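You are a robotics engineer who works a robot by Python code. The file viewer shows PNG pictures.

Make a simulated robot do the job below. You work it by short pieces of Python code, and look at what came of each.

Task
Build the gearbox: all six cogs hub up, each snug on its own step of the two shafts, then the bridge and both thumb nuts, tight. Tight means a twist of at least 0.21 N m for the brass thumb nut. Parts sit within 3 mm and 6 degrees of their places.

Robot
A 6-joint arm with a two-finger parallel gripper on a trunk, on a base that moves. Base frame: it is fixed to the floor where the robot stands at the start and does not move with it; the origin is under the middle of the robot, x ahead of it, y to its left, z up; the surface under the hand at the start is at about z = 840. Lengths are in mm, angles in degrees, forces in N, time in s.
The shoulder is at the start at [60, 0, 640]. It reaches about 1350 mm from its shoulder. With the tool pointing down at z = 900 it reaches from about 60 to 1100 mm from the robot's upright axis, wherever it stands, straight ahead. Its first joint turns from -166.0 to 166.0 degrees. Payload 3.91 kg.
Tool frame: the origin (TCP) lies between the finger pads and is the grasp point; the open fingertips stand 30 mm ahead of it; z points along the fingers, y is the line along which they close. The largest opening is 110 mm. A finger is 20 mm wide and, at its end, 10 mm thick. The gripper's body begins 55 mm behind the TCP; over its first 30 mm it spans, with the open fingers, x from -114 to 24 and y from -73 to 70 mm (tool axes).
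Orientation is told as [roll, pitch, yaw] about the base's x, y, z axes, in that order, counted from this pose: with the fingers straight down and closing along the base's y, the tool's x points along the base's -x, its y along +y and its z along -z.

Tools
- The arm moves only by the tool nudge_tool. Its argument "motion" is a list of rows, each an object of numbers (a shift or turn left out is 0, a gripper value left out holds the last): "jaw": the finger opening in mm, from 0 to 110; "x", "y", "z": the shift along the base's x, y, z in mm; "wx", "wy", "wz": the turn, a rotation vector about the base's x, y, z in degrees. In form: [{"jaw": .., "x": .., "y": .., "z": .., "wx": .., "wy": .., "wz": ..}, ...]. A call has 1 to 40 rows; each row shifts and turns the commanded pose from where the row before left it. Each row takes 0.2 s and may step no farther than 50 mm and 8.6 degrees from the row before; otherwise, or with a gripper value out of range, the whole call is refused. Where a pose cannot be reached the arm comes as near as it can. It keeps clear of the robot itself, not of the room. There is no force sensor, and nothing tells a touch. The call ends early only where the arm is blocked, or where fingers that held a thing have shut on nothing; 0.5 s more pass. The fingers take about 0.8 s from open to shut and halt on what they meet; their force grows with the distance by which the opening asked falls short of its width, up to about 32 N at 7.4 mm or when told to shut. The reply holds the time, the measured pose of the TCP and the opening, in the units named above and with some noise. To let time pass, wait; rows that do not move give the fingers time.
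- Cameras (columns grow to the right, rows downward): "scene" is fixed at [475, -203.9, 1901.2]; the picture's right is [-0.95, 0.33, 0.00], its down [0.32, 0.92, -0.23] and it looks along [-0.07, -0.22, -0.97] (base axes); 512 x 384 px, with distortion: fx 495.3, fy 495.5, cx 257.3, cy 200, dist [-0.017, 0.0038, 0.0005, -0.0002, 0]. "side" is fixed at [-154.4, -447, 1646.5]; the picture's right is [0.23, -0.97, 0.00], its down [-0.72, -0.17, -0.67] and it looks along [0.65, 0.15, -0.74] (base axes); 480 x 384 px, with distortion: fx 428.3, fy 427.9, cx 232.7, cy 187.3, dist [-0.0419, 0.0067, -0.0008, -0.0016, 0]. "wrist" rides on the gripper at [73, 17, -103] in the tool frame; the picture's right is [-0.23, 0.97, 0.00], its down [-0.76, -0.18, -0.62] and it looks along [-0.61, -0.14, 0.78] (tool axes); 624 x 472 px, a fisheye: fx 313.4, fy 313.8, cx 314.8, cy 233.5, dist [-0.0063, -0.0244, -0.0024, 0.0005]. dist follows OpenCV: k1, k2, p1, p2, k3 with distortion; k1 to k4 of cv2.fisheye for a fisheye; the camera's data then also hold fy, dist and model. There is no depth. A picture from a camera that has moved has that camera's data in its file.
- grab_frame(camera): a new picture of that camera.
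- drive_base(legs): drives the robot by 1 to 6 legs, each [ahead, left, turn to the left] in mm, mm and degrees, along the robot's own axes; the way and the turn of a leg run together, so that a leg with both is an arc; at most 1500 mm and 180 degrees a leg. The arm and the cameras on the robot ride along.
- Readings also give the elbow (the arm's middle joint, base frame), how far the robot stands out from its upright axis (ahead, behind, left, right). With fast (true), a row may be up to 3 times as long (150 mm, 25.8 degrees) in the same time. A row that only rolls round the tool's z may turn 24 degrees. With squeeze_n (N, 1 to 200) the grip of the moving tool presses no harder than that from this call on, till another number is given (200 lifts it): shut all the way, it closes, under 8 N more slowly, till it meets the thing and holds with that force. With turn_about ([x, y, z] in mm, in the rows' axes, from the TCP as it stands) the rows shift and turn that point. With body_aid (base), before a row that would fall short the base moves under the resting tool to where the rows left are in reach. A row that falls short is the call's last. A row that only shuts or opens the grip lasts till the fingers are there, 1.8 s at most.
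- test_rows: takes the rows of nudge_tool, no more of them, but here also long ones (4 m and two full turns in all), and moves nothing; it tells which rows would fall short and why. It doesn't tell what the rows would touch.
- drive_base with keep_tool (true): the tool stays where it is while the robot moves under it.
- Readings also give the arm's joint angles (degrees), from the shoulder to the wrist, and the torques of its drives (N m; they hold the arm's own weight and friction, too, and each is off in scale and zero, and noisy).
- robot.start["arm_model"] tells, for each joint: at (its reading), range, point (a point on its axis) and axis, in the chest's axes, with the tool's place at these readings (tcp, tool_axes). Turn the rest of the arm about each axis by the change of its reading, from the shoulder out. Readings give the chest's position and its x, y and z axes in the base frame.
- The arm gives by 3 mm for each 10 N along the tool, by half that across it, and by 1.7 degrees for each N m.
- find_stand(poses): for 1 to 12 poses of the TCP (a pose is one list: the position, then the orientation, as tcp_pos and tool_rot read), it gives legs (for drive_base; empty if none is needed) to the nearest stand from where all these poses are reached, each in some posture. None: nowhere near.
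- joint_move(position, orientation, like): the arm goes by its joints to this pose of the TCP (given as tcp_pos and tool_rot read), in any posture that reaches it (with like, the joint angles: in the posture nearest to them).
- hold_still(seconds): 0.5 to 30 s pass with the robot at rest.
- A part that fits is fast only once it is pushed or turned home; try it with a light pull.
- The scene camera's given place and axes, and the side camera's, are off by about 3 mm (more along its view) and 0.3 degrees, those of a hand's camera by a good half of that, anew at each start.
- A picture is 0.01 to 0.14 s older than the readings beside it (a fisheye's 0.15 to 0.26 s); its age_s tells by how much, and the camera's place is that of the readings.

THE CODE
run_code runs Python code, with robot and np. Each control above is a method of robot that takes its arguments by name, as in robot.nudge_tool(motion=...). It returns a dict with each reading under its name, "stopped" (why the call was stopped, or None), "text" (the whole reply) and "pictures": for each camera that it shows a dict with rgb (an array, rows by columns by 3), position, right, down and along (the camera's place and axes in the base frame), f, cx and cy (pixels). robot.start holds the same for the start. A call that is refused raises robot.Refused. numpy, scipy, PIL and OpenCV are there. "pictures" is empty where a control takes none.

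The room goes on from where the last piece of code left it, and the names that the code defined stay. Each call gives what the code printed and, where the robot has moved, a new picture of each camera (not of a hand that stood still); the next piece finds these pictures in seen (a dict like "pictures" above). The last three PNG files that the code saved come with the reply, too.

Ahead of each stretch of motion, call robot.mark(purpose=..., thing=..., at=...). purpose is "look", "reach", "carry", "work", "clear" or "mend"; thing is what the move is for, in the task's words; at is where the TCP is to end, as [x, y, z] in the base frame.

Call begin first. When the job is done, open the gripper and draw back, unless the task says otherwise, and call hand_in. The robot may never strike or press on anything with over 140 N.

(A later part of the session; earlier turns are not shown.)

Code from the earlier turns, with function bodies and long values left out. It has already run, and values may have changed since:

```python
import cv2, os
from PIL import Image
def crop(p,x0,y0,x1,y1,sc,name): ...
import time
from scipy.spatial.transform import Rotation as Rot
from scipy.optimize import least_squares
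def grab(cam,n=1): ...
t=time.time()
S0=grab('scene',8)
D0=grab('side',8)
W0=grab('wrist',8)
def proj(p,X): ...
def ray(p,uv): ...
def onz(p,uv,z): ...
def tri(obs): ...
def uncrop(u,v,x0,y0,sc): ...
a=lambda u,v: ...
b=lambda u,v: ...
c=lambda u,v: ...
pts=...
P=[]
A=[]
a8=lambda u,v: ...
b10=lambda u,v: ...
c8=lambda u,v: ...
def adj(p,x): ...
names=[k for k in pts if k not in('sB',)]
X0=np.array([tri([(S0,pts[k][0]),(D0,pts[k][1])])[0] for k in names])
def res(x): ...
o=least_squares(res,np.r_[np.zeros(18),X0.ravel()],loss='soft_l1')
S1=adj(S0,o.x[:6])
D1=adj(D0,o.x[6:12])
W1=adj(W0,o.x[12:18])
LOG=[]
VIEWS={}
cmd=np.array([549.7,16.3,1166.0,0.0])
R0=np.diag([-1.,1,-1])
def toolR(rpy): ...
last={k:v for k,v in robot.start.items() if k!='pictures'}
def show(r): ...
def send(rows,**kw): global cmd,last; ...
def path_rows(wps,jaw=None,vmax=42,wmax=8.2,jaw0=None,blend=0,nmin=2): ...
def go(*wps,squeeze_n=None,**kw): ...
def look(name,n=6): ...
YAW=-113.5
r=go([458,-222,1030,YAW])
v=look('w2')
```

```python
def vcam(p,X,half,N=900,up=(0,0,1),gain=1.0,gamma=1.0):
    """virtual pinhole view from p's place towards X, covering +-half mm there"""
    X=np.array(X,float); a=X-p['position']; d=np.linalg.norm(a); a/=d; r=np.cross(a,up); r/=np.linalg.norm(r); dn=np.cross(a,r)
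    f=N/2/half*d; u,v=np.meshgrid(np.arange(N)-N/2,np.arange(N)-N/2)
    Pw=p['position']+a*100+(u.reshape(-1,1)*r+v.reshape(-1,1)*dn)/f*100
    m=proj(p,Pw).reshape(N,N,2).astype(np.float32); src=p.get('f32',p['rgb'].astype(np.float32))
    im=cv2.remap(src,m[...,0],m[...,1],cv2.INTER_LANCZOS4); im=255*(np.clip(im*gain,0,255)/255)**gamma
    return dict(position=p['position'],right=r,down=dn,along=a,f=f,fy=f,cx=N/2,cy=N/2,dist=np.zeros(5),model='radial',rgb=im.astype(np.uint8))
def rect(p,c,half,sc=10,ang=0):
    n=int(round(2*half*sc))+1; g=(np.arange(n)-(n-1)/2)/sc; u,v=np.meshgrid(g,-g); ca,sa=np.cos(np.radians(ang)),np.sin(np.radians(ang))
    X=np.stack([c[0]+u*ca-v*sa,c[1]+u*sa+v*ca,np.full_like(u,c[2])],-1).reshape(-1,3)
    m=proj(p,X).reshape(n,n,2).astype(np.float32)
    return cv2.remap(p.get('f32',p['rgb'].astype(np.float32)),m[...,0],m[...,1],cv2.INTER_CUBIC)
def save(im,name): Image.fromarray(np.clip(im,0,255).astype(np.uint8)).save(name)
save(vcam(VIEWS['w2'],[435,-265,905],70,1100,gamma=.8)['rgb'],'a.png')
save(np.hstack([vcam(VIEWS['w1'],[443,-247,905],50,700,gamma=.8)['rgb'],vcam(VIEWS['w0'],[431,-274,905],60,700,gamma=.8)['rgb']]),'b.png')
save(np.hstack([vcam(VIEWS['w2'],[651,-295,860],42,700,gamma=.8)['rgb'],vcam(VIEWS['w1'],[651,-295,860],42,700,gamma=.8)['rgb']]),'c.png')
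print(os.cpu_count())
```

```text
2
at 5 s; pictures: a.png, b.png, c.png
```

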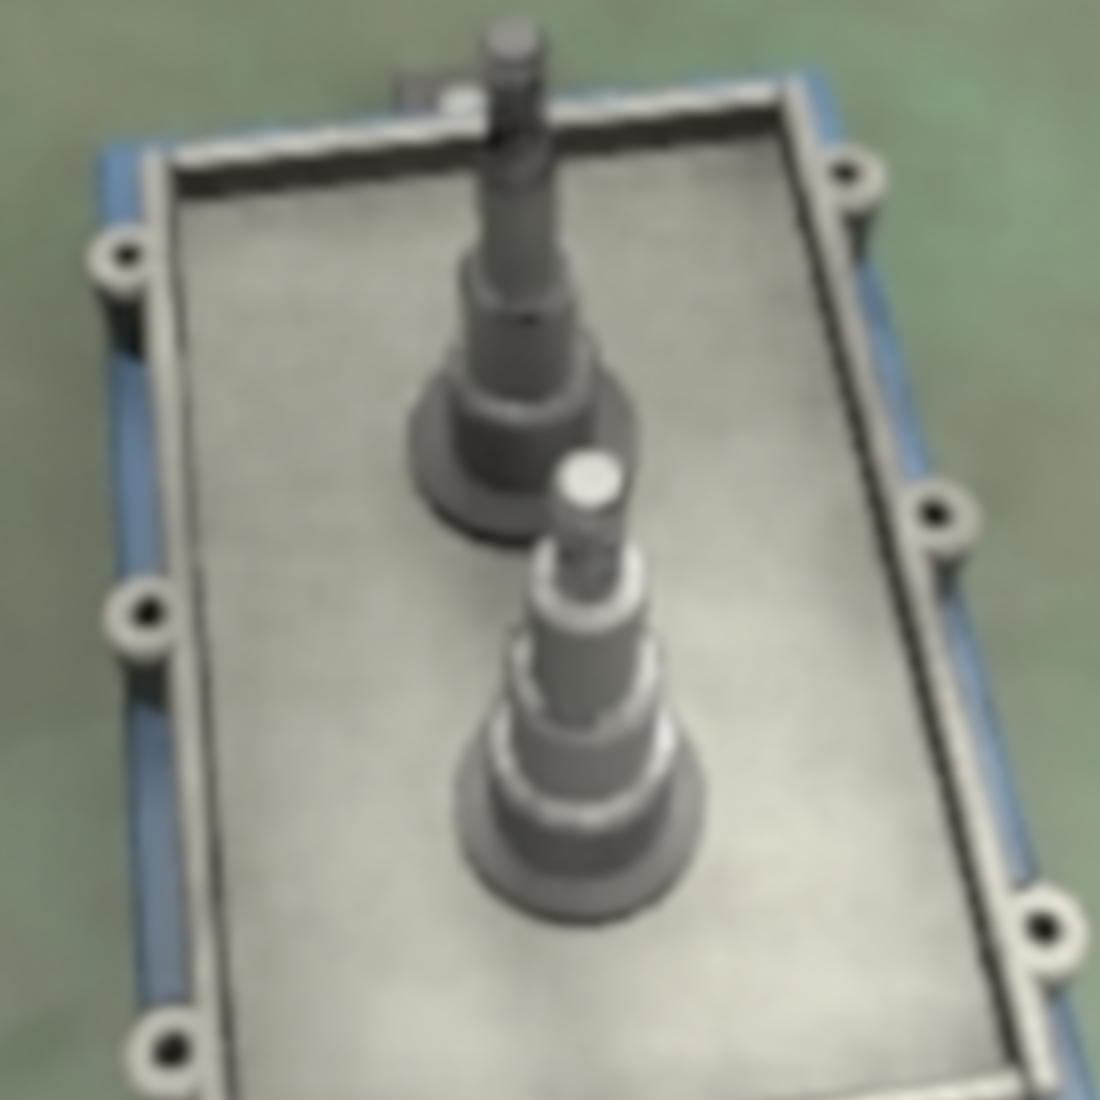

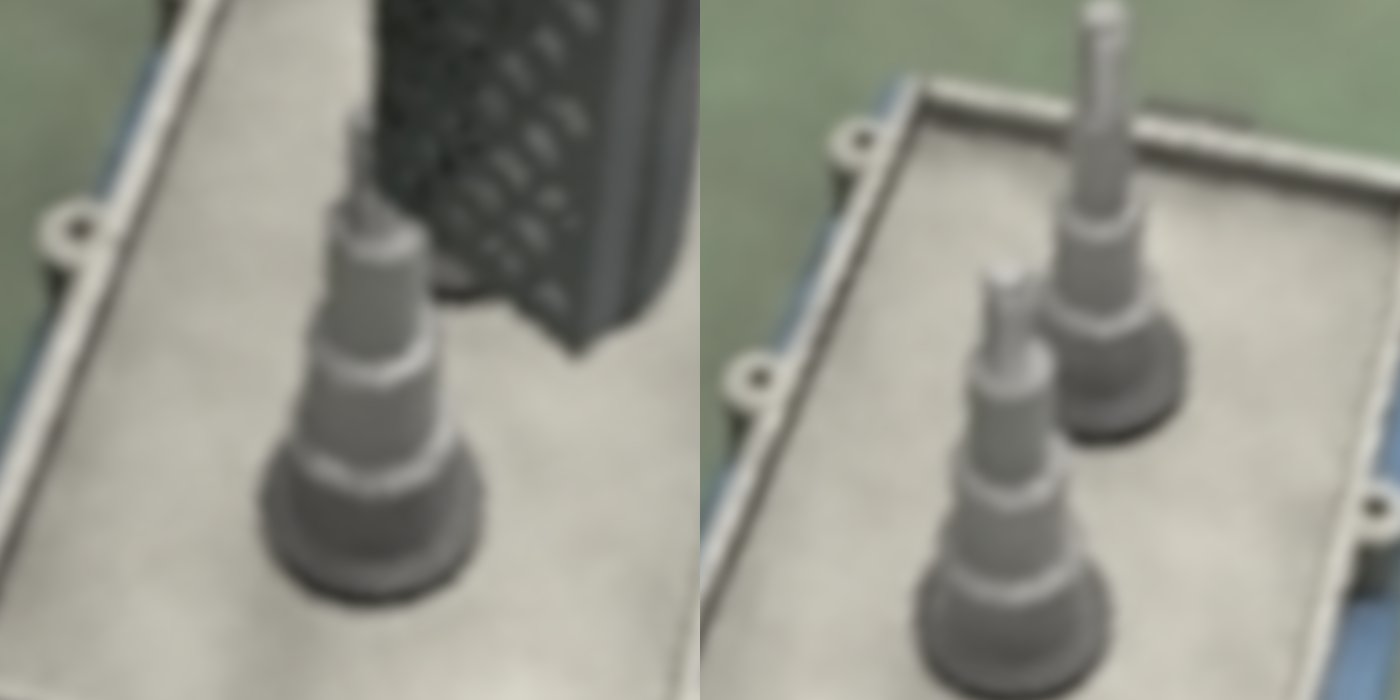

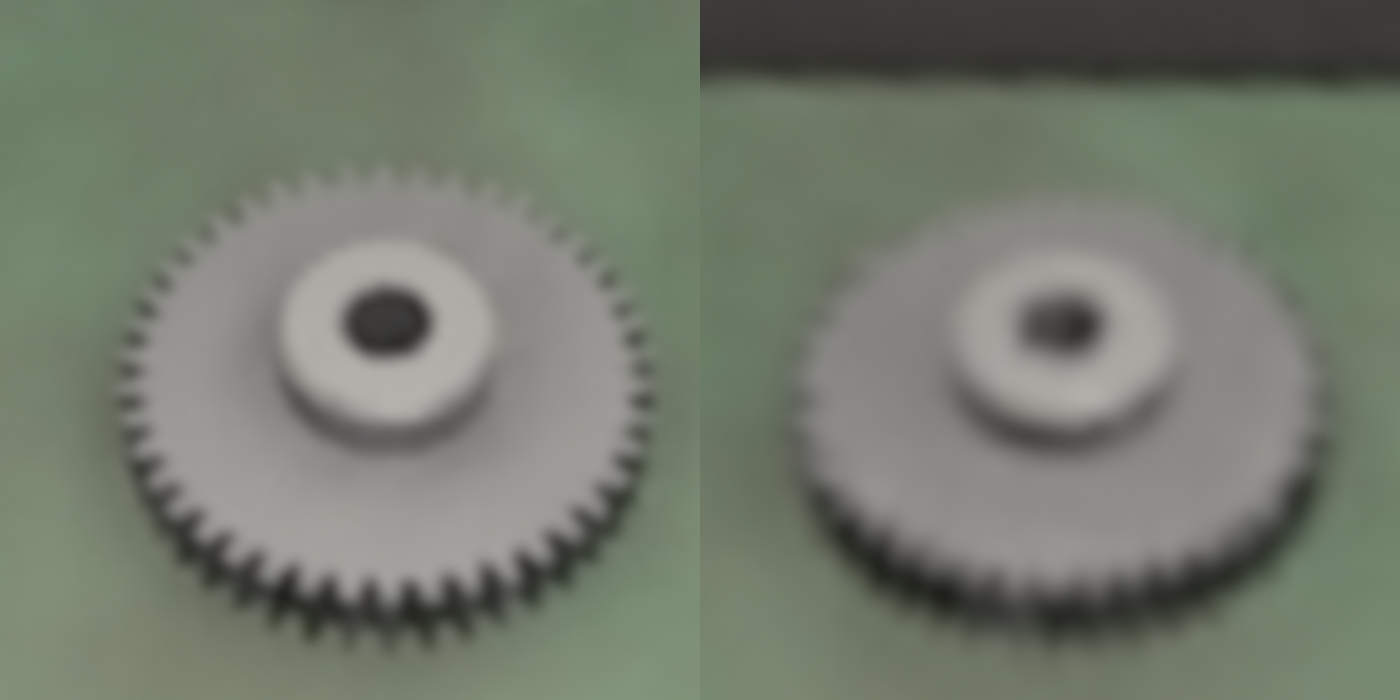

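```python
from scipy.ndimage import map_coordinates, gaussian_filter1d, spline_filter
def gray(p):
    if 'gs' not in p:
        f=p.get('f32',p['rgb'].astype(np.float32)); p['gs']=spline_filter(f.mean(2),3)
    return p['gs']
def samp(p,uv,g=None):
    return map_coordinates(gray(p) if g is None else g,[uv[...,1],uv[...,0]],order=3,prefilter=False,mode='nearest')
def circ(c,r,ang): 
    a=np.radians(ang); return np.stack([c[0]+r*np.cos(a),c[1]+r*np.sin(a),np.full(len(a),float(c[2]))],1)
def edges(p,X,Nn,pol,rng=2.5,g=None):
    """X points, Nn outward dirs (3D), pol=+1 brighter outward; returns uv found, strength, image normals"""
    uv=proj(p,X); T=np.cross([0,0,1.],Nn); t=proj(p,X+.1*T)-uv; n=np.stack([t[:,1],-t[:,0]],1); n/=np.linalg.norm(n,axis=1,keepdims=True)
    n*=np.sign(np.sum(n*(proj(p,X+.1*Nn)-uv),1))[:,None]
    s=np.arange(-rng-.3,rng+.31,.1); I=samp(p,uv[:,None]+s[None,:,None]*n[:,None],g); G=gaussian_filter1d(I,2.5,axis=1,order=1,mode='nearest')*10
    G=np.abs(G) if pol==0 else G*pol; G=G[:,3:-3]; s=s[3:-3]; k=G.argmax(1); ok=(k>2)&(k<len(s)-3); k=np.clip(k,1,len(s)-2); i=np.arange(len(k))
    den=G[i,k-1]-2*G[i,k]+G[i,k+1]; off=s[k]+.1*np.clip(.5*(G[i,k-1]-G[i,k+1])/np.where(abs(den)>1e-9,den,1),-1,1)
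    ok&=(uv[:,0]>3)&(uv[:,1]>3)&(uv[:,0]<p['rgb'].shape[1]-4)&(uv[:,1]<p['rgb'].shape[0]-4)
    return uv+off[:,None]*n,np.where(ok,G[i,k],0),n
def fitcirc(p,c,r,pol,ang=None,rng=2.5,fixr=False,its=4,thr=2.,g=None):
    c=np.array(c,float); ang=np.arange(0,360,6.) if ang is None else np.asarray(ang,float); a=np.radians(ang); Nn=np.stack([np.cos(a),np.sin(a),0*a],1)
    for it in range(its):
        uv,st,n=edges(p,circ(c,r,ang),Nn,pol,rng if it<2 else min(rng,1.6),g); m=st>thr
        if m.sum()<5: return None
        Q=onz(p,uv[m],c[2])[:,:2]; w=np.sqrt(np.minimum(st[m]/np.median(st[m]),1.5))
        f=lambda x:(np.hypot(*(Q-x[:2]).T)-(r if fixr else x[2]))*w
        o=least_squares(f,[c[0],c[1],r],loss='cauchy',f_scale=.25); c[:2]=o.x[:2]; r=r if fixr else o.x[2]
    return c,r,np.std(o.fun),m.mean()
PT={k:X for k,X in zip(names,o.x[18:].reshape(-1,3))}; PT['sB']=np.array([443.06,-247,955.97])
CIR={'e%d'%i:(2.2,1) for i in range(1,7)}; CIR.update(pin=(13,1),big=(11.5,1),c3=(10,1),c4=(8.5,1),c5=(7,1),c6=(5.5,1),n1=(3.7,1),n2=(3.7,1),bh1=(4.5,1),bh2=(4.5,1),sA=(3.7,-1),sB=(3.7,-1),bolt=(5,-1))
VIEWS['S0']=S0; VIEWS['D0']=D0
CAM={'S0':S1,'D0':D1,'w0':W1,'w1':VIEWS['w1'],'w2':VIEWS['w2']}
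vis={'S0':'e1 e2 e3 e4 e5 e6 pin big c3 c4 c5 c6 n1 n2 bh1 bh2','D0':'e1 e2 e3 e4 e5 e6 pin big c3 c4 c5 c6 n1 bh1 bh2','w0':'e1 e2 e3 e4 e5 e6 big c3 c4 c5 c6 n1 n2 bolt','w1':'e1 e2 e3 e4 e5 e6 c6 bh2 bolt','w2':'e1 e2 e3 e4 e5 e6 c3 c5 c6 bolt sB'}
OBS={}
for vn,ks in vis.items():
    for k in ks.split():
        f=fitcirc(CAM[vn],PT[k],*CIR[k])
        if f is None: print(vn,k,'none'); continue
        OBS[vn,k]=proj(CAM[vn],f[0])[0]; print(vn,k,(f[0]-PT[k])[:2],'r %.2f sd %.2f n %.2f'%f[1:])
```

```text
S0 e1 [-0.01  0.16] r 2.49 sd 0.30 n 1.00
S0 e2 [-0.12  0.07] r 2.26 sd 0.13 n 1.00
S0 e3 [-0.22  0.14] r 2.63 sd 0.19 n 1.00
S0 e4 [ 0.   -0.15] r 2.13 sd 0.20 n 1.00
S0 e5 [ 0.17 -0.16] r 2.16 sd 0.08 n 1.00
S0 e6 [-0.01 -0.35] r 2.36 sd 0.13 n 1.00
S0 pin [-0.19 -0.07] r 12.82 sd 0.21 n 1.00
S0 big [ 0.64 -0.5 ] r 11.44 sd 0.26 n 1.00
S0 c3 [-0.02 -0.  ] r 10.09 sd 0.25 n 1.00
S0 c4 [ 0.68 -0.03] r 8.58 sd 0.24 n 1.00
S0 c5 [ 0.33 -0.08] r 7.01 sd 0.20 n 1.00
S0 c6 [0.19 0.22] r 5.39 sd 0.10 n 1.00
S0 n1 [0.1  0.15] r 3.89 sd 0.17 n 1.00
S0 n2 [ 0.19 -0.18] r 3.99 sd 0.25 n 1.00
S0 bh1 [0.41 0.17] r 4.55 sd 0.15 n 1.00
S0 bh2 [ 0.29 -0.03] r 4.49 sd 0.16 n 1.00
D0 e1 [-0.41  0.08] r 2.35 sd 0.26 n 1.00
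D0 e2 [-0.69  0.  ] r 2.23 sd 0.13 n 1.00
D0 e3 [-0.13  0.01] r 2.14 sd 0.07 n 1.00
D0 e4 [0.13 0.1 ] r 2.21 sd 0.14 n 1.00
D0 e5 [ 0.08 -0.05] r 2.17 sd 0.04 n 1.00
D0 e6 [0.4  0.02] r 2.25 sd 0.16 n 1.00
D0 pin [-0.64 -0.06] r 12.95 sd 0.12 n 1.00
D0 big [-0.32 -0.8 ] r 11.45 sd 0.18 n 1.00
D0 c3 [ 0.48 -0.41] r 9.79 sd 0.31 n 1.00
D0 c4 [ 0.83 -0.14] r 8.31 sd 0.41 n 1.00
D0 c5 [-0.31 -0.34] r 6.79 sd 0.43 n 1.00
D0 c6 [ 0.14 -0.09] r 5.12 sd 0.25 n 1.00
D0 n1 [-0.46  0.45] r 3.37 sd 0.13 n 1.00
D0 bh1 [-0.53  0.05] r 4.18 sd 0.20 n 1.00
D0 bh2 [-0.68  0.09] r 4.31 sd 0.14 n 1.00
w0 e1 [-0.3  -0.44] r 2.27 sd 0.19 n 1.00
w0 e2 [-0.2  -0.05] r 2.07 sd 0.14 n 1.00
w0 e3 [-0.3  -0.39] r 1.96 sd 0.05 n 1.00
w0 e4 [-0.05 -0.18] r 2.24 sd 0.19 n 1.00
w0 e5 [ 0.08 -0.3 ] r 2.16 sd 0.05 n 1.00
w0 e6 [ 0.04 -0.32] r 1.87 sd 0.04 n 1.00
w0 big [ 1.01 -1.95] r 10.35 sd 0.28 n 1.00
w0 c3 [ 1.19 -2.09] r 9.30 sd 0.16 n 1.00
w0 c4 [ 1.23 -1.53] r 7.71 sd 0.12 n 1.00
w0 c5 [ 1.09 -0.96] r 6.26 sd 0.28 n 1.00
w0 c6 [ 0.89 -0.89] r 4.67 sd 0.13 n 1.00
w0 n1 [ 0.42 -2.75] r 4.26 sd 0.49 n 1.00
w0 n2 [ 0.53 -3.31] r 4.41 sd 0.74 n 1.00
w0 bolt [-0.22 -0.22] r 3.95 sd 0.08 n 1.00
w1 e1 [-3.68  0.66] r 2.08 sd 0.18 n 1.00
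w1 e2 [-3.34  0.53] r 2.09 sd 0.09 n 1.00
w1 e3 [-3.25  0.74] r 1.86 sd 0.04 n 1.00
w1 e4 [-3.79  0.16] r 2.08 sd 0.09 n 1.00
w1 e5 [-3.37  0.48] r 1.82 sd 0.14 n 1.00
w1 e6 [-3.34  0.67] r 1.97 sd 0.07 n 1.00
w1 c6 [-2.15  0.4 ] r 4.84 sd 0.16 n 1.00
w1 bh2 [-3.76  0.08] r 3.56 sd 0.14 n 1.00
w1 bolt [-3.43  0.68] r 4.26 sd 0.26 n 1.00
w2 e1 [-3.22  0.6 ] r 1.90 sd 0.07 n 1.00
w2 e2 [-2.8  -0.21] r 2.21 sd 0.11 n 1.00
w2 e3 [-2.09 -1.38] r 2.32 sd 0.09 n 1.00
w2 e4 [-1.86  1.43] r 1.92 sd 0.14 n 1.00
w2 e5 [-0.88  0.78] r 2.03 sd 0.09 n 1.00
w2 e6 [-0.19 -0.62] r 2.13 sd 0.04 n 1.00
w2 c3 [-5.68 -2.86] r 9.48 sd 0.11 n 1.00
w2 c5 [-5.12 -3.72] r 6.58 sd 0.11 n 1.00
w2 c6 [-3.44 -3.18] r 5.23 sd 0.06 n 1.00
w2 bolt [-0.46 -1.66] r 4.09 sd 0.12 n 1.00
w2 sB [-1.25  0.15] r 3.13 sd 0.07 n 1.00
at 5 s; pictures: none, as the robot has not moved
```

```python
for k in [('w0','n1'),('w0','n2')]: OBS.pop(k,None)
OBS['w0','sA']=pts['sA'][2]; OBS['w0','sB']=pts['sB'][2]; OBS['D0','sA']=pts['sA'][1]; OBS['D0','sB']=pts['sB'][1]; OBS['S0','sA']=pts['sA'][0]
vc=vcam(VIEWS['w2'],[435,-265,905],70,1100); OBS['w2','sA']=proj(VIEWS['w2'],onz(vc,[513,40],956))[0]
def camR(p): return np.array([p['right'],p['down'],p['along']])
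def mount(p,m):
    R=camR(p); return adj(p,np.r_[R.T@m[:3],R.T@m[3:]])
def bundle(OBS,sp=.4,sr=.15,verbose=True,extra=None):
    vs=sorted({v for v,k in OBS}); ks=sorted({k for v,k in OBS}); nv=len(vs)
    idx={v:[(ks.index(k),OBS[v,k]) for (vv,k) in OBS if vv==v] for v in vs}
    idx={v:(np.array([i for i,_ in l]),np.array([u for _,u in l])) for v,l in idx.items()}
    def cams(x): return {v:adj(VIEWS[v] if v[0] in 'SD' else mount(VIEWS[v],x[:6]),x[6+6*i:12+6*i]) for i,v in enumerate(vs)}
    sig=np.concatenate([[1.7,1.7,2.5,.18,.18,.18]]+[[3,3,5,.3,.3,.3] if v[0] in 'SD' else [sp]*3+[sr]*3 for v in vs])
    def f(x):
        C=cams(x); X=x[6+6*nv:].reshape(-1,3)
        r=[((proj(C[v],X[idx[v][0]])-idx[v][1])/.15).ravel() for v in vs]
        z=lambda L:np.array([X[ks.index(k),2] for k in L.split()])
        for L in('pin big c3 c4 c5 c6','e1 e2 e3 e4 e5 e6','n1 n2','bh1 bh2','sA sB'): r.append((z(L)-z(L).mean())/.1)
        r=np.concatenate(r); r=np.sign(r)*np.sqrt(2*(np.sqrt(1+r*r)-1))
        return np.r_[r,x[:6+6*nv]/sig]
    o=least_squares(f,np.r_[np.zeros(6+6*nv),np.concatenate([PT[k] for k in ks])]); x=o.x; C=cams(x); X=x[6+6*nv:].reshape(-1,3)
    if verbose:
        print('cost',o.cost,'mount',x[:6])
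        for i,v in enumerate(vs): print(v,x[6+6*i:12+6*i],'rms',np.std(proj(C[v],X[idx[v][0]])-idx[v][1]).round(2))
        print({k:tuple(np.round(X[i],1).tolist()) for i,k in enumerate(ks)})
    return x[:6],C,dict(zip(ks,X))
M,C,P2=bundle(OBS); M,C,P2=bundle(OBS,1,.4)
```

```text
cost 42.768242910976234 mount [ 0.2   0.26  1.25  0.02  0.1  -0.08]
D0 [-4.18 -4.02  4.06 -0.02  0.05 -0.34] rms 0.09
S0 [-3.58 -0.17 -1.39 -0.26  0.29 -0.37] rms 0.06
w0 [-0.21  0.26  0.01  0.02  0.05 -0.29] rms 0.08
w1 [ 0.29 -0.67 -0.7   0.01 -0.14 -0.17] rms 0.21
w2 [0.07 0.48 0.66 0.07 0.1  0.54] rms 0.07
{'bh1': (293.4, -477.8, 848.2), 'bh2': (234.5, -465.2, 848.2), 'big': (472.8, -546.9, 861.3), 'bolt': (473.6, -174.4, 843.2), 'c3': (666.9, -468.2, 861.3), 'c4': (541.1, -405.0, 861.3), 'c5': (735.0, -369.8, 861.3), 'c6': (651.3, -298.5, 861.3), 'e1': (454.7, -362.6, 869.4), 'e2': (480.4, -303.9, 869.4), 'e3': (506.2, -245.2, 869.4), 'e4': (348.0, -315.9, 869.4), 'e5': (373.9, -257.1, 869.4), 'e6': (399.8, -198.4, 869.4), 'n1': (549.1, -606.7, 851.6), 'n2': (640.9, -595.7, 851.6), 'pin': (330.0, -587.7, 861.3), 'sA': (417.0, -304.3, 951.9), 'sB': (441.0, -249.6, 951.9)}
cost 23.36348947390521 mount [ 0.17  0.38  0.63 -0.    0.06 -0.07]
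D0 [-1.46 -3.34  2.87 -0.03 -0.   -0.22] rms 0.08
S0 [-3.5   0.41 -2.87 -0.24  0.28 -0.26] rms 0.06
w0 [-0.41  0.38 -0.06 -0.    0.03 -0.14] rms 0.07
w1 [ 1.08 -1.25 -1.42 -0.02 -0.06 -0.11] rms 0.09
w2 [-0.12  1.2   1.48  0.02  0.04  0.71] rms 0.07
{'bh1': (295.0, -476.2, 850.8), 'bh2': (236.3, -463.7, 850.8), 'big': (473.8, -544.7, 864.0), 'bolt': (473.8, -173.7, 846.3), 'c3': (667.0, -465.9, 864.0), 'c4': (541.5, -403.2, 864.0), 'c5': (734.6, -367.7, 864.0), 'c6': (651.0, -296.9, 864.0), 'e1': (455.4, -361.2, 872.0), 'e2': (480.8, -302.7, 872.0), 'e3': (506.4, -244.2, 872.0), 'e4': (349.1, -314.8, 872.0), 'e5': (374.8, -256.2, 872.0), 'e6': (400.4, -197.7, 872.0), 'n1': (549.9, -604.1, 854.4), 'n2': (641.3, -592.9, 854.4), 'pin': (331.6, -585.5, 864.0), 'sA': (417.6, -303.1, 954.0), 'sB': (441.5, -248.6, 954.0)}
at 5 s; pictures: none, as the robot has not moved
```

```python
v=look('w2b',8); w=VIEWS['w2']; print(v['position'],w['position'],v['age_s'],w['age_s'],v['right']*1000,w['right']*1000)
for k in vis['w2'].split():
    f=fitcirc(v,PT[k],*CIR[k]); print(k,proj(v,f[0])[0]-OBS['w2',k])
save(cv2.resize(128+4*(v['f32']-w['f32']),None,fx=1.5,fy=1.5),'a.png')
```

```text
w2b cam in tool [  71.19   15.76 -102.95] [-225.65  974.21   -0.02] [-606.79 -140.53  782.34]
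[ 500.9 -161.7 1134.3] [ 500.9 -161.7 1134.3] 0.245 0.245 [ 802.39 -596.8    -0.76] [ 802.39 -596.8    -0.76]
e1 [-0.    0.01]
e2 [-0.01 -0.01]
e3 [0.   0.02]
e4 [0.02 0.  ]
e5 [ 0.   -0.01]
e6 [0.   0.01]
c3 [0.01 0.  ]
c5 [-0. -0.]
c6 [-0. -0.]
bolt [0.01 0.01]
sB [ 0.   -0.01]
at 5 s; pictures: a.png
```

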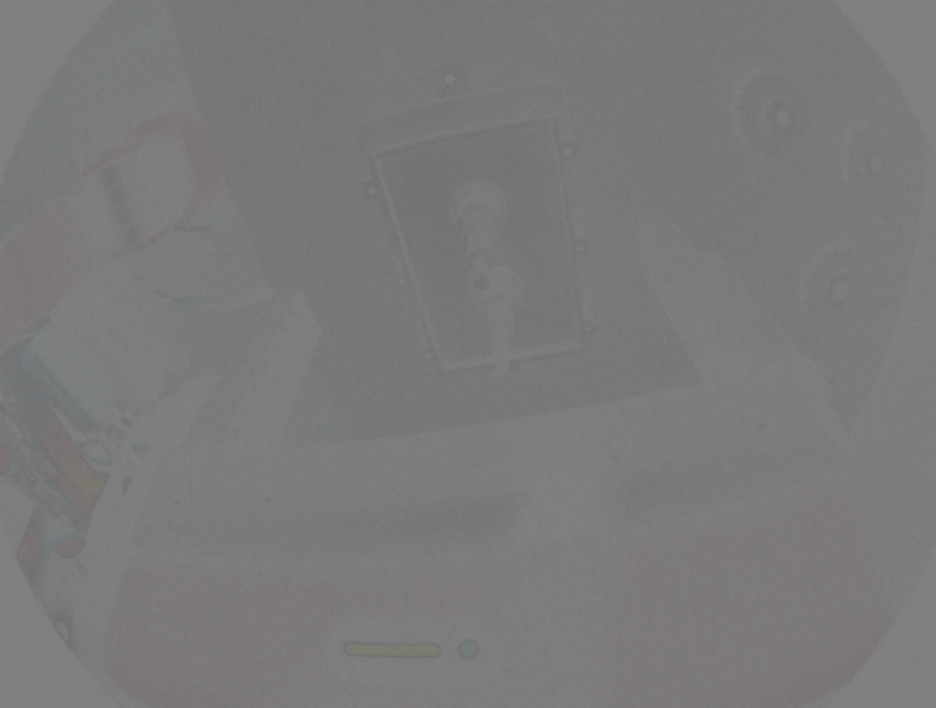

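```python
def hold(s=.5):
    global last
    r=robot.hold_still(seconds=s); last={k:v for k,v in r.items() if k!='pictures'}; LOG.append((cmd.copy(),last)); show(r); return r
hold()
v=look('w2b',4); w=VIEWS['w2']; print(v['position'],w['position'],v['age_s'],w['age_s'],v['right']*1000,w['right']*1000)
for k in vis['w2'].split():
    f=fitcirc(v,PT[k],*CIR[k]); print(k,proj(v,f[0])[0]-OBS['w2',k]); OBS['w2b',k]=proj(v,f[0])[0]
save(cv2.resize(128+4*(v['f32']-w['f32']),None,fx=1.5,fy=1.5),'a.png')
```

```text
t 5.8 tcp [458.1, -220.1, 1031.2] rot [0.0, 0.2, -113.5] w 110.1 | cmd [ 458.  -222.  1030.  -113.5] d [0.1 1.9 1.2] 
   q [29.1, -13.7, 0.0, 107.4, 0.2, 86.3, 84.3] tq [-0.85, -15.26, -0.17, -21.79, -0.1, 0.05, -0.33] stop None
w2b cam in tool [  71.39   15.9  -102.85] [-225.63  974.21    0.02] [-607.85 -140.8   781.47]
[ 501.  -161.3 1134.3] [ 500.9 -161.7 1134.3] 0.222 0.245 [ 803.44 -595.38   -0.81] [ 802.39 -596.8    -0.76]
e1 [ 1.   -2.57]
e2 [ 0.56 -3.33]
e3 [-0.76 -3.64]
e4 [ 0.51 -1.46]
e5 [-0.2  -1.46]
e6 [-1.24 -1.75]
c3 [ 2.   -4.25]
c5 [ 0.85 -5.11]
c6 [ 0.14 -5.04]
bolt [-2.   -2.64]
sB [-0.61 -2.9 ]
at 6 s; pictures: scene, wrist, side, a.png
```

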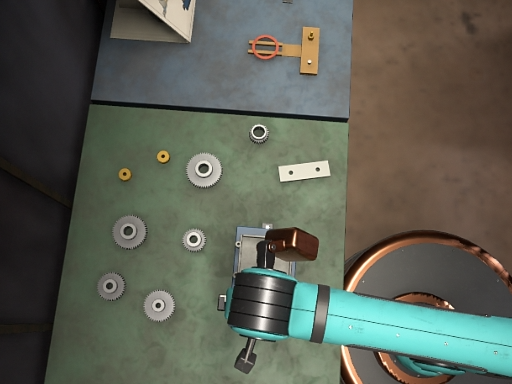

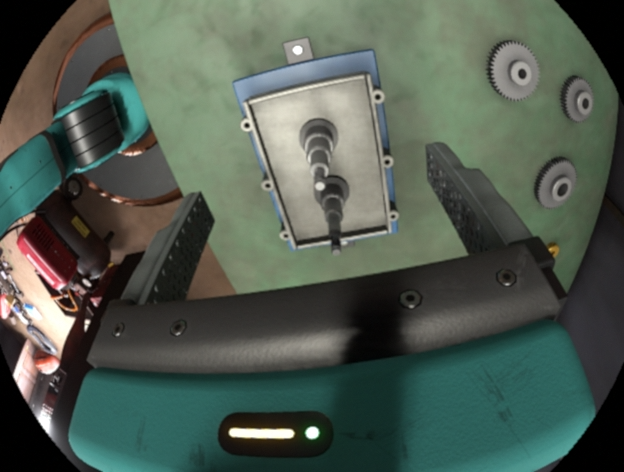

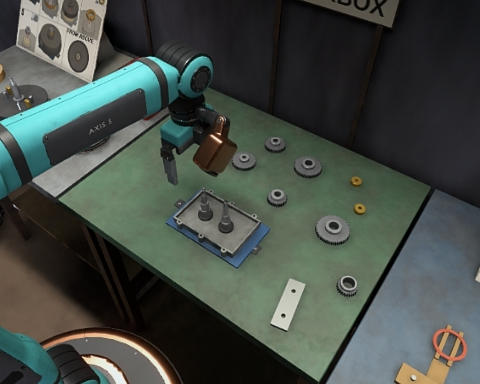

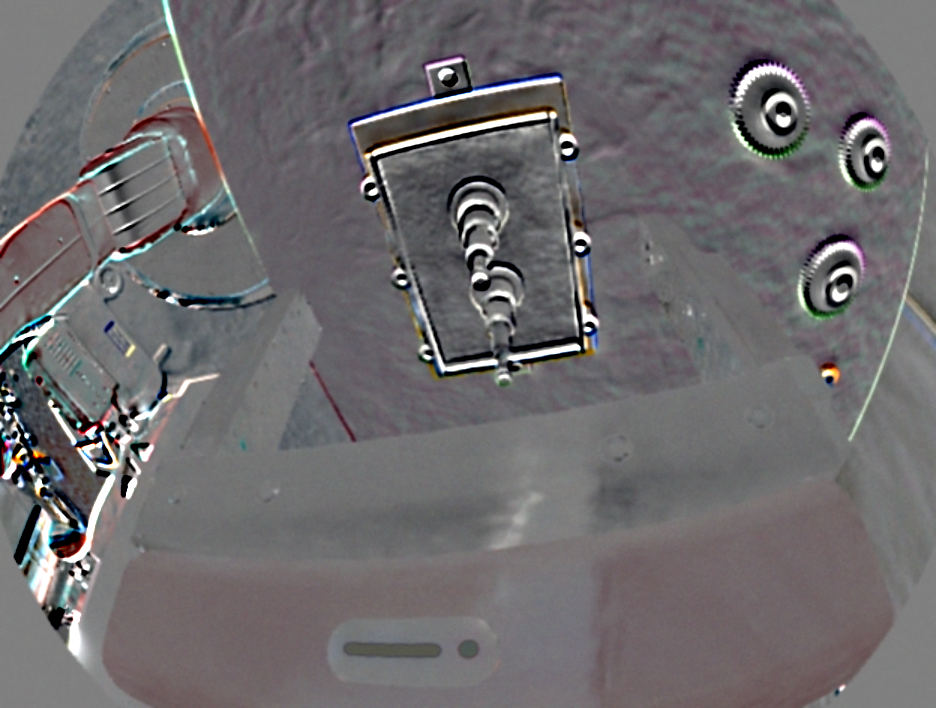

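```python
LOOSE={'w1','w2'}
def bundle(OBS,sp=.3,sr=.08,verbose=True):
    vs=sorted({v for v,k in OBS}); ks=sorted({k for v,k in OBS}); nv=len(vs)
    idx={v:[(ks.index(k),OBS[v,k]) for (vv,k) in OBS if vv==v] for v in vs}
    idx={v:(np.array([i for i,_ in l]),np.array([u for _,u in l])) for v,l in idx.items()}
    def cams(x): return {v:adj(VIEWS[v] if v[0] in 'SD' else mount(VIEWS[v],x[:6]),x[6+6*i:12+6*i]) for i,v in enumerate(vs)}
    sig=np.concatenate([[1.7,1.7,2.5,.18,.18,.18]]+[[3,3,5,.3,.3,.3] if v[0] in 'SD' else ([4,4,4,.2,.2,2] if v in LOOSE else [sp]*3+[sr]*3) for v in vs])
    def f(x):
        C=cams(x); X=x[6+6*nv:].reshape(-1,3)
        r=[((proj(C[v],X[idx[v][0]])-idx[v][1])/.15).ravel() for v in vs]
        z=lambda L:np.array([X[ks.index(k),2] for k in L.split()])
        for L in('pin big c3 c4 c5 c6','e1 e2 e3 e4 e5 e6','n1 n2','bh1 bh2','sA sB'): r.append((z(L)-z(L).mean())/.1)
        r=np.concatenate(r); r=r*np.sqrt(2/(np.sqrt(1+r*r)+1))
        return np.r_[r,x[:6+6*nv]/sig]
    o=least_squares(f,np.r_[np.zeros(6+6*nv),np.concatenate([PT[k] for k in ks])],max_nfev=25); x=o.x; C=cams(x); X=x[6+6*nv:].reshape(-1,3)
    if verbose:
        print('cost',o.cost,'mount',x[:6])
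        for i,v in enumerate(vs): print(v,x[6+6*i:12+6*i],'rms',np.std(proj(C[v],X[idx[v][0]])-idx[v][1]).round(2))
        print({k:tuple(np.round(X[i],1).tolist()) for i,k in enumerate(ks)})
    return x[:6],C,dict(zip(ks,X))
M,CAM,P2=bundle(OBS); PT.update(P2)
def draw(vc,X,col=(255,0,0),closed=False,dots=False):
    uv=proj(vc,X)
    if dots:
        for u in uv: cv2.circle(vc['rgb'],tuple(np.round(u*16).astype(int).tolist()),24,col,-1,cv2.LINE_AA,4)
    else: cv2.polylines(vc['rgb'],[np.round(uv*16).astype(np.int32)],closed,col,1,cv2.LINE_AA,4)
ALL=np.arange(0,361,6.)
def shaft_overlay(vc,zs,dots=True):
    for k,rs in (('sA',[11.25,8.25,5.25,4]),('sB',[12.75,9.75,6.75,4])):
        c=PT[k]; draw(vc,circ([c[0],c[1],zs[0]],18,ALL),(0,255,0),dots=dots)
        for i,r in enumerate(rs):
            draw(vc,circ([c[0],c[1],zs[i]],r,ALL[::2]),(0,128,255),dots=dots); draw(vc,circ([c[0],c[1],zs[i+1]],r,ALL[::2]),dots=dots)
zt=PT['sA'][2]; zs=[zt-87,zt-66,zt-45,zt-24,zt]
v1=vcam(CAM['w2b'],[435,-267,905],70,1100,gamma=.8); shaft_overlay(v1,zs); save(v1['rgb'],'a.png')
v1=vcam(CAM['w0'],[431,-274,905],62,750,gamma=.8); shaft_overlay(v1,zs); v2=vcam(CAM['D0'],[431,-274,905],62,750,gamma=.8); shaft_overlay(v2,zs); save(np.hstack([v1['rgb'],v2['rgb']]),'b.png')
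```

```text
cost 18.813863242542133 mount [ 1.47  0.39  0.56 -0.03  0.06 -0.03]
D0 [-0.03 -2.61  2.33 -0.05 -0.04 -0.16] rms 0.08
S0 [-3.06  0.89 -2.65 -0.21  0.21 -0.18] rms 0.07
w0 [ 0.01  0.03 -0.07  0.01 -0.    0.  ] rms 0.07
w1 [ 1.64 -0.96 -1.62  0.04  0.02 -0.03] rms 0.08
w2 [0.14 3.19 1.29 0.05 0.02 0.84] rms 0.07
w2b [ 0.01 -0.02  0.07 -0.02  0.    0.01] rms 0.06
{'bh1': (296.9, -475.2, 850.6), 'bh2': (238.2, -462.8, 850.6), 'big': (475.8, -543.6, 863.8), 'bolt': (475.4, -172.5, 846.4), 'c3': (669.1, -464.6, 863.9), 'c4': (543.4, -402.0, 863.9), 'c5': (736.6, -366.3, 863.9), 'c6': (652.7, -295.6, 863.9), 'e1': (457.1, -360.0, 871.8), 'e2': (482.6, -301.5, 871.8), 'e3': (508.0, -243.0, 871.8), 'e4': (350.9, -313.8, 871.8), 'e5': (376.4, -255.2, 871.8), 'e6': (402.0, -196.8, 871.8), 'n1': (552.0, -602.9, 854.3), 'n2': (643.4, -591.6, 854.3), 'pin': (333.7, -584.5, 863.9), 'sA': (419.3, -302.1, 953.9), 'sB': (443.1, -247.4, 953.9)}
at 6 s; pictures: a.png, b.png
```

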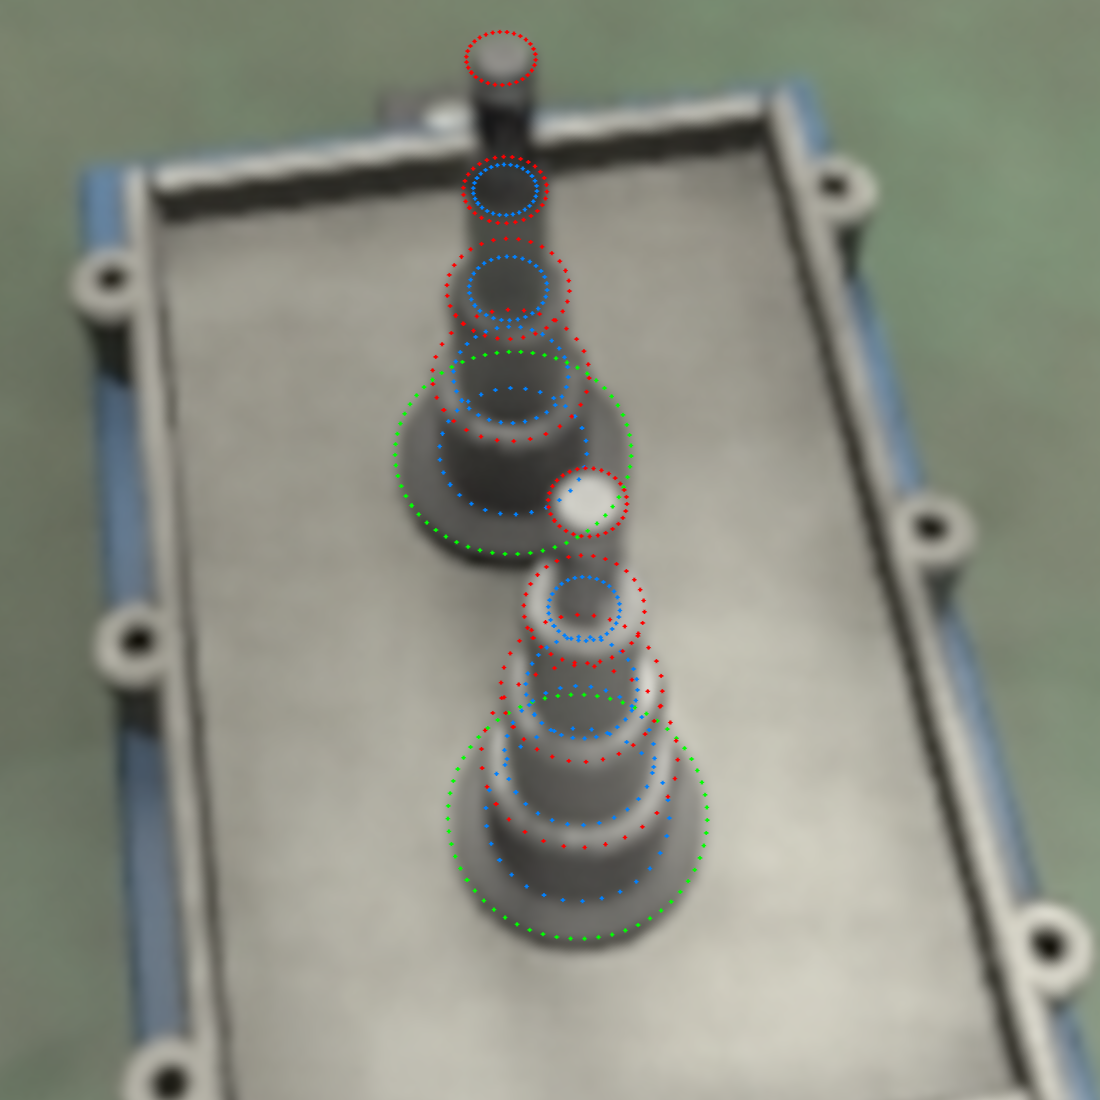

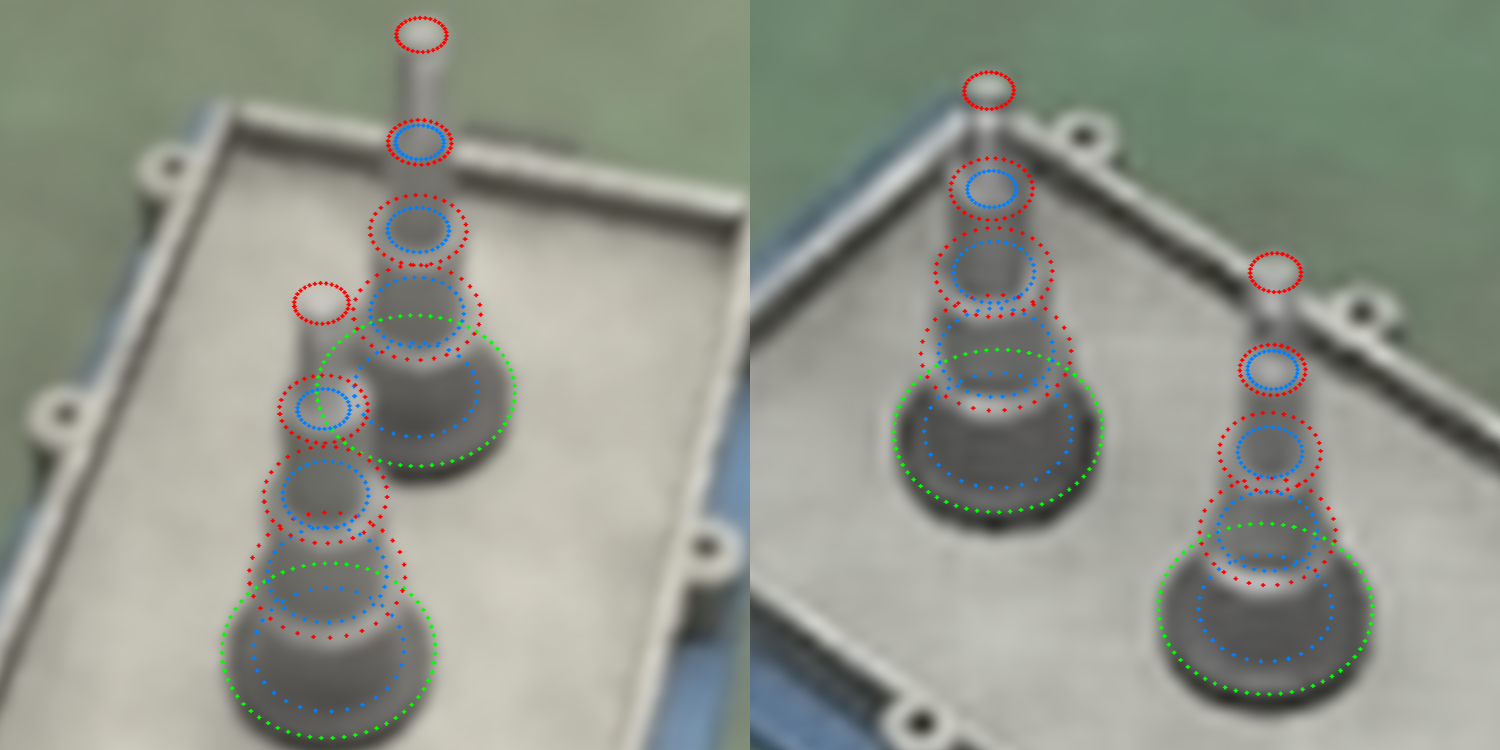

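```python
MT=np.array([73.,17,-103]); 
def _mk():
    r=np.array([-.2258,.9742,0]); a=np.array([-.6078,-.1409,.7815]); a/=np.linalg.norm(a); r-=a*(r@a); r/=np.linalg.norm(r); return np.array([r,np.cross(a,r),a])
RCT=_mk()  # camera axes in tool frame
def tool_of(p):
    Rt=camR(p).T@RCT; return p['position']-Rt@MT,Rt
def look(name,n=4,wait=True):
    if wait: hold()
    v=grab('wrist',n); v['read']=dict(last); v['cmd']=cmd.copy(); VIEWS[name]=v; t,Rt=tool_of(v); v['tcp']=t; v['Rt']=Rt; gray(v)
    print(name,'tcp by cam',t,Rot.from_matrix(Rt@R0).as_euler('xyz',degrees=True),'minus cmd',t-cmd[:3])
    CAM[name]=mount(v,M); return CAM[name]
for k in('w0','w1','w2','w2b'):
    t,Rt=tool_of(VIEWS[k]); 
    for d in(VIEWS,CAM): d[k]['tcp']=t; d[k]['Rt']=Rt
r=go([334.5,-585,922,YAW],jaw=54)
v=look('p1'); save(vcam(v,PT['pin'],55,900,gamma=.8)['rgb'],'a.png')
print(fitcirc(v,PT['pin'],12.9,1,rng=4))
```

```text
t 9.0 tcp [333.6, -582.4, 923.7] rot [-0.1, 0.2, -113.5] w 53.5 | cmd [ 334.5 -585.   922.  -113.5] d [-0.9  2.6  1.7] 
   q [65.0, 5.3, 0.0, 99.5, 0.1, 75.3, 48.4] tq [-0.95, -42.84, -0.39, -21.83, -0.08, -0.1, -0.25] stop None
t 9.5 tcp [333.9, -583.7, 923.9] rot [-0.1, 0.2, -113.5] w 53.5 | cmd [ 334.5 -585.   922.  -113.5] d [-0.6  1.3  1.9] 
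   q [65.0, 5.3, 0.0, 99.5, 0.1, 75.3, 48.4] tq [-0.45, -41.87, -0.1, -21.47, -0.03, -0.17, -0.29] stop None
p1 tcp by cam [ 332.84 -582.49  923.71] [  -0.09    0.25 -113.49] minus cmd [-1.66  2.51  1.71]
None
at 10 s; pictures: scene, wrist, side, a.png
```

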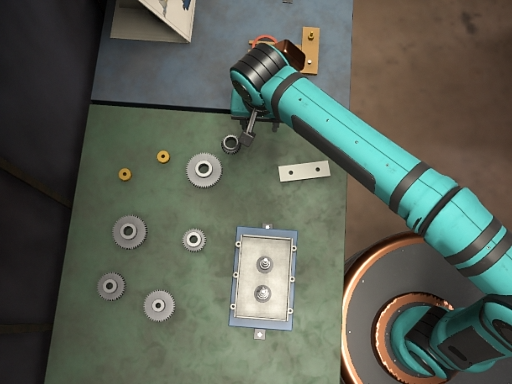

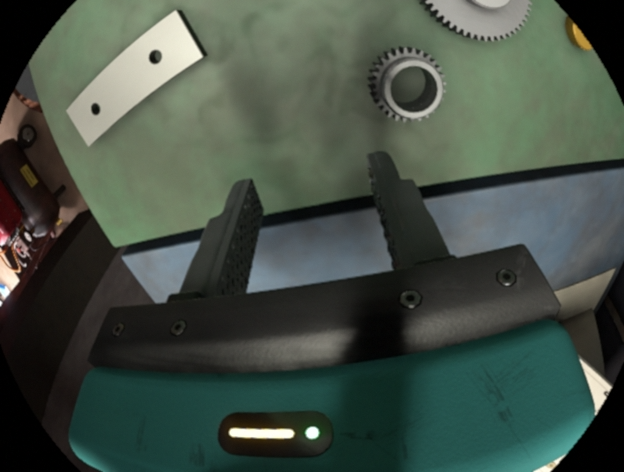

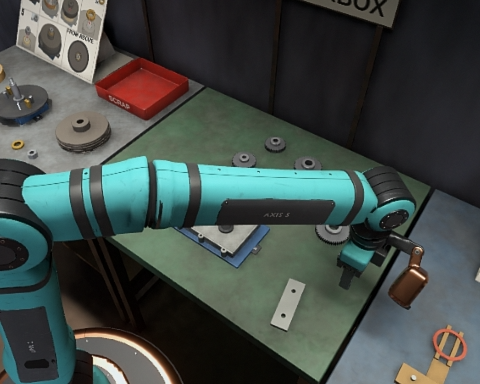

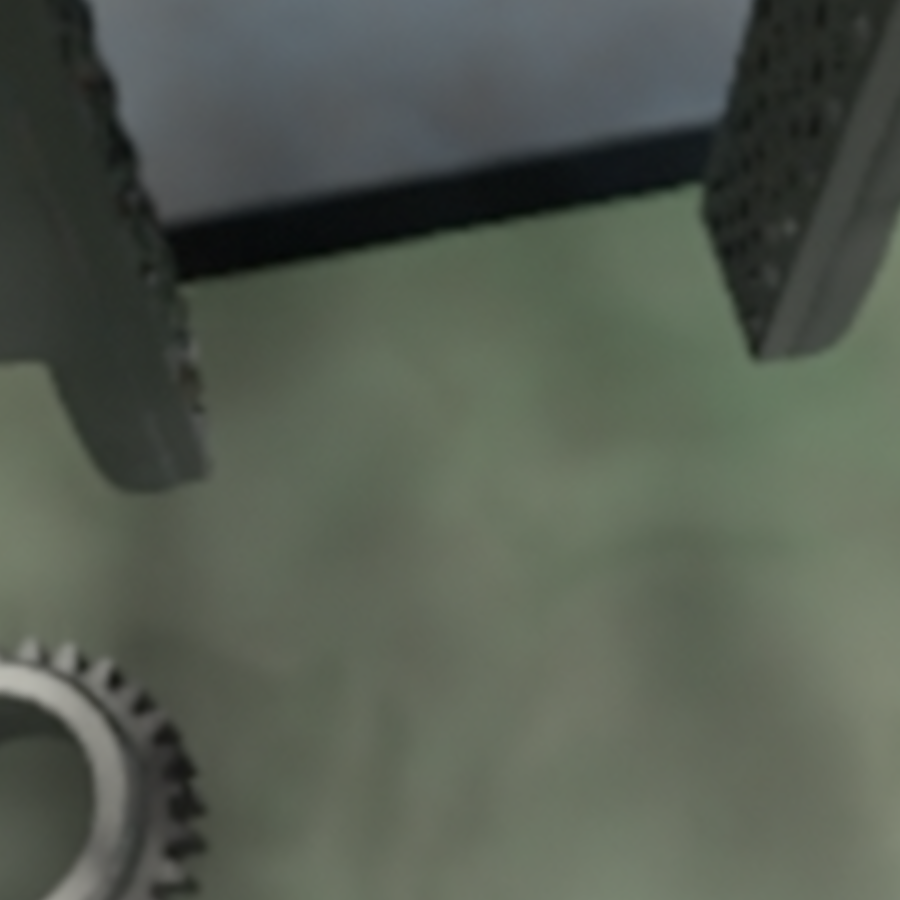

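```python
def fixed(cam,n=3):
    p=grab(cam,n); b=CAM['S0' if cam=='scene' else 'D0']
    for k in('position','right','down','along'): p[k]=b[k]
    return p
Sx=fixed('scene')
for k in 'e1 e2 e3 e4 e5 e6 big c3 c4 c5 c6 n1 n2 bh1 bh2'.split():
    f=fitcirc(Sx,PT[k],*CIR[k]); print(k,None if f is None else (f[0]-PT[k])[:2],end='; ')
v=CAM['p1']; g=onz(v,[412,88],863.9)[0]; print('\n',g)
f=fitcirc(v,g,12.9,1,rng=4); print(f); print(fitcirc(v,f[0],17,-1,rng=4)); print(fitcirc(Sx,f[0],12.9,1))
PT['pin2']=f[0]
for k in('bh1','bh2'):
    ff=fitcirc(v,PT[k],*CIR[k],rng=4); print(k,ff[0]-PT[k],ff[1:]); OBS['p1',k]=proj(v,ff[0])[0]
save(np.hstack([vcam(v,f[0]-[0,0,8],30,700,gamma=.8)['rgb'],rect(v,f[0]-[0,0,10],34.95,10)]),'a.png')
def finger_overlay(v,w,half=65,N=1100):
    vc=vcam(v,v['tcp']+v['Rt']@[0,0,20],half,N,gamma=.6)
    for s in(-1,1):
        for y in(w/2,w/2+10): draw(vc,v['tcp']+np.array([[10,s*y,0],[10,s*y,30],[-10,s*y,30],[-10,s*y,0]])@v['Rt'].T)
    return vc['rgb']
save(finger_overlay(v,53.5,45)[250:850],'b.png'); save(finger_overlay(CAM['w2b'],110.1,75,1400)[400:1000],'c.png')
```

```text
e1 [0.15 0.03]; e2 [ 0.05 -0.05]; e3 [0.09 0.18]; e4 [ 0.03 -0.11]; e5 [0.07 0.03]; e6 [-0.03  0.18]; big [-0.05  0.03]; c3 [-0.26  0.04]; c4 [-0.15  0.06]; c5 [ 0.05 -0.07]; c6 [-0.03  0.26]; n1 [ 0.03 -0.17]; n2 [-0.01  0.01]; bh1 [-0.06  0.04]; bh2 [ 0.01 -0.01]; 
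 [ 400.66 -579.6   863.9 ]
(array([ 401.31, -580.7 ,  863.9 ]), np.float64(13.109930435928378), np.float64(0.06119967100977488), np.float64(1.0))
(array([ 401.29, -580.71,  863.9 ]), np.float64(16.322371620440077), np.float64(0.10158553360269326), np.float64(1.0))
(array([ 400.41, -581.19,  863.9 ]), np.float64(13.042657122232152), np.float64(0.17116896081660818), np.float64(1.0))
bh1 [1.25 0.16 0.  ] (np.float64(4.383966253867438), np.float64(0.040510725198280965), np.float64(1.0))
bh2 [1.47 0.24 0.  ] (np.float64(4.150590064353412), np.float64(0.09233752848257329), np.float64(1.0))
at 10 s; pictures: a.png, b.png, c.png
```

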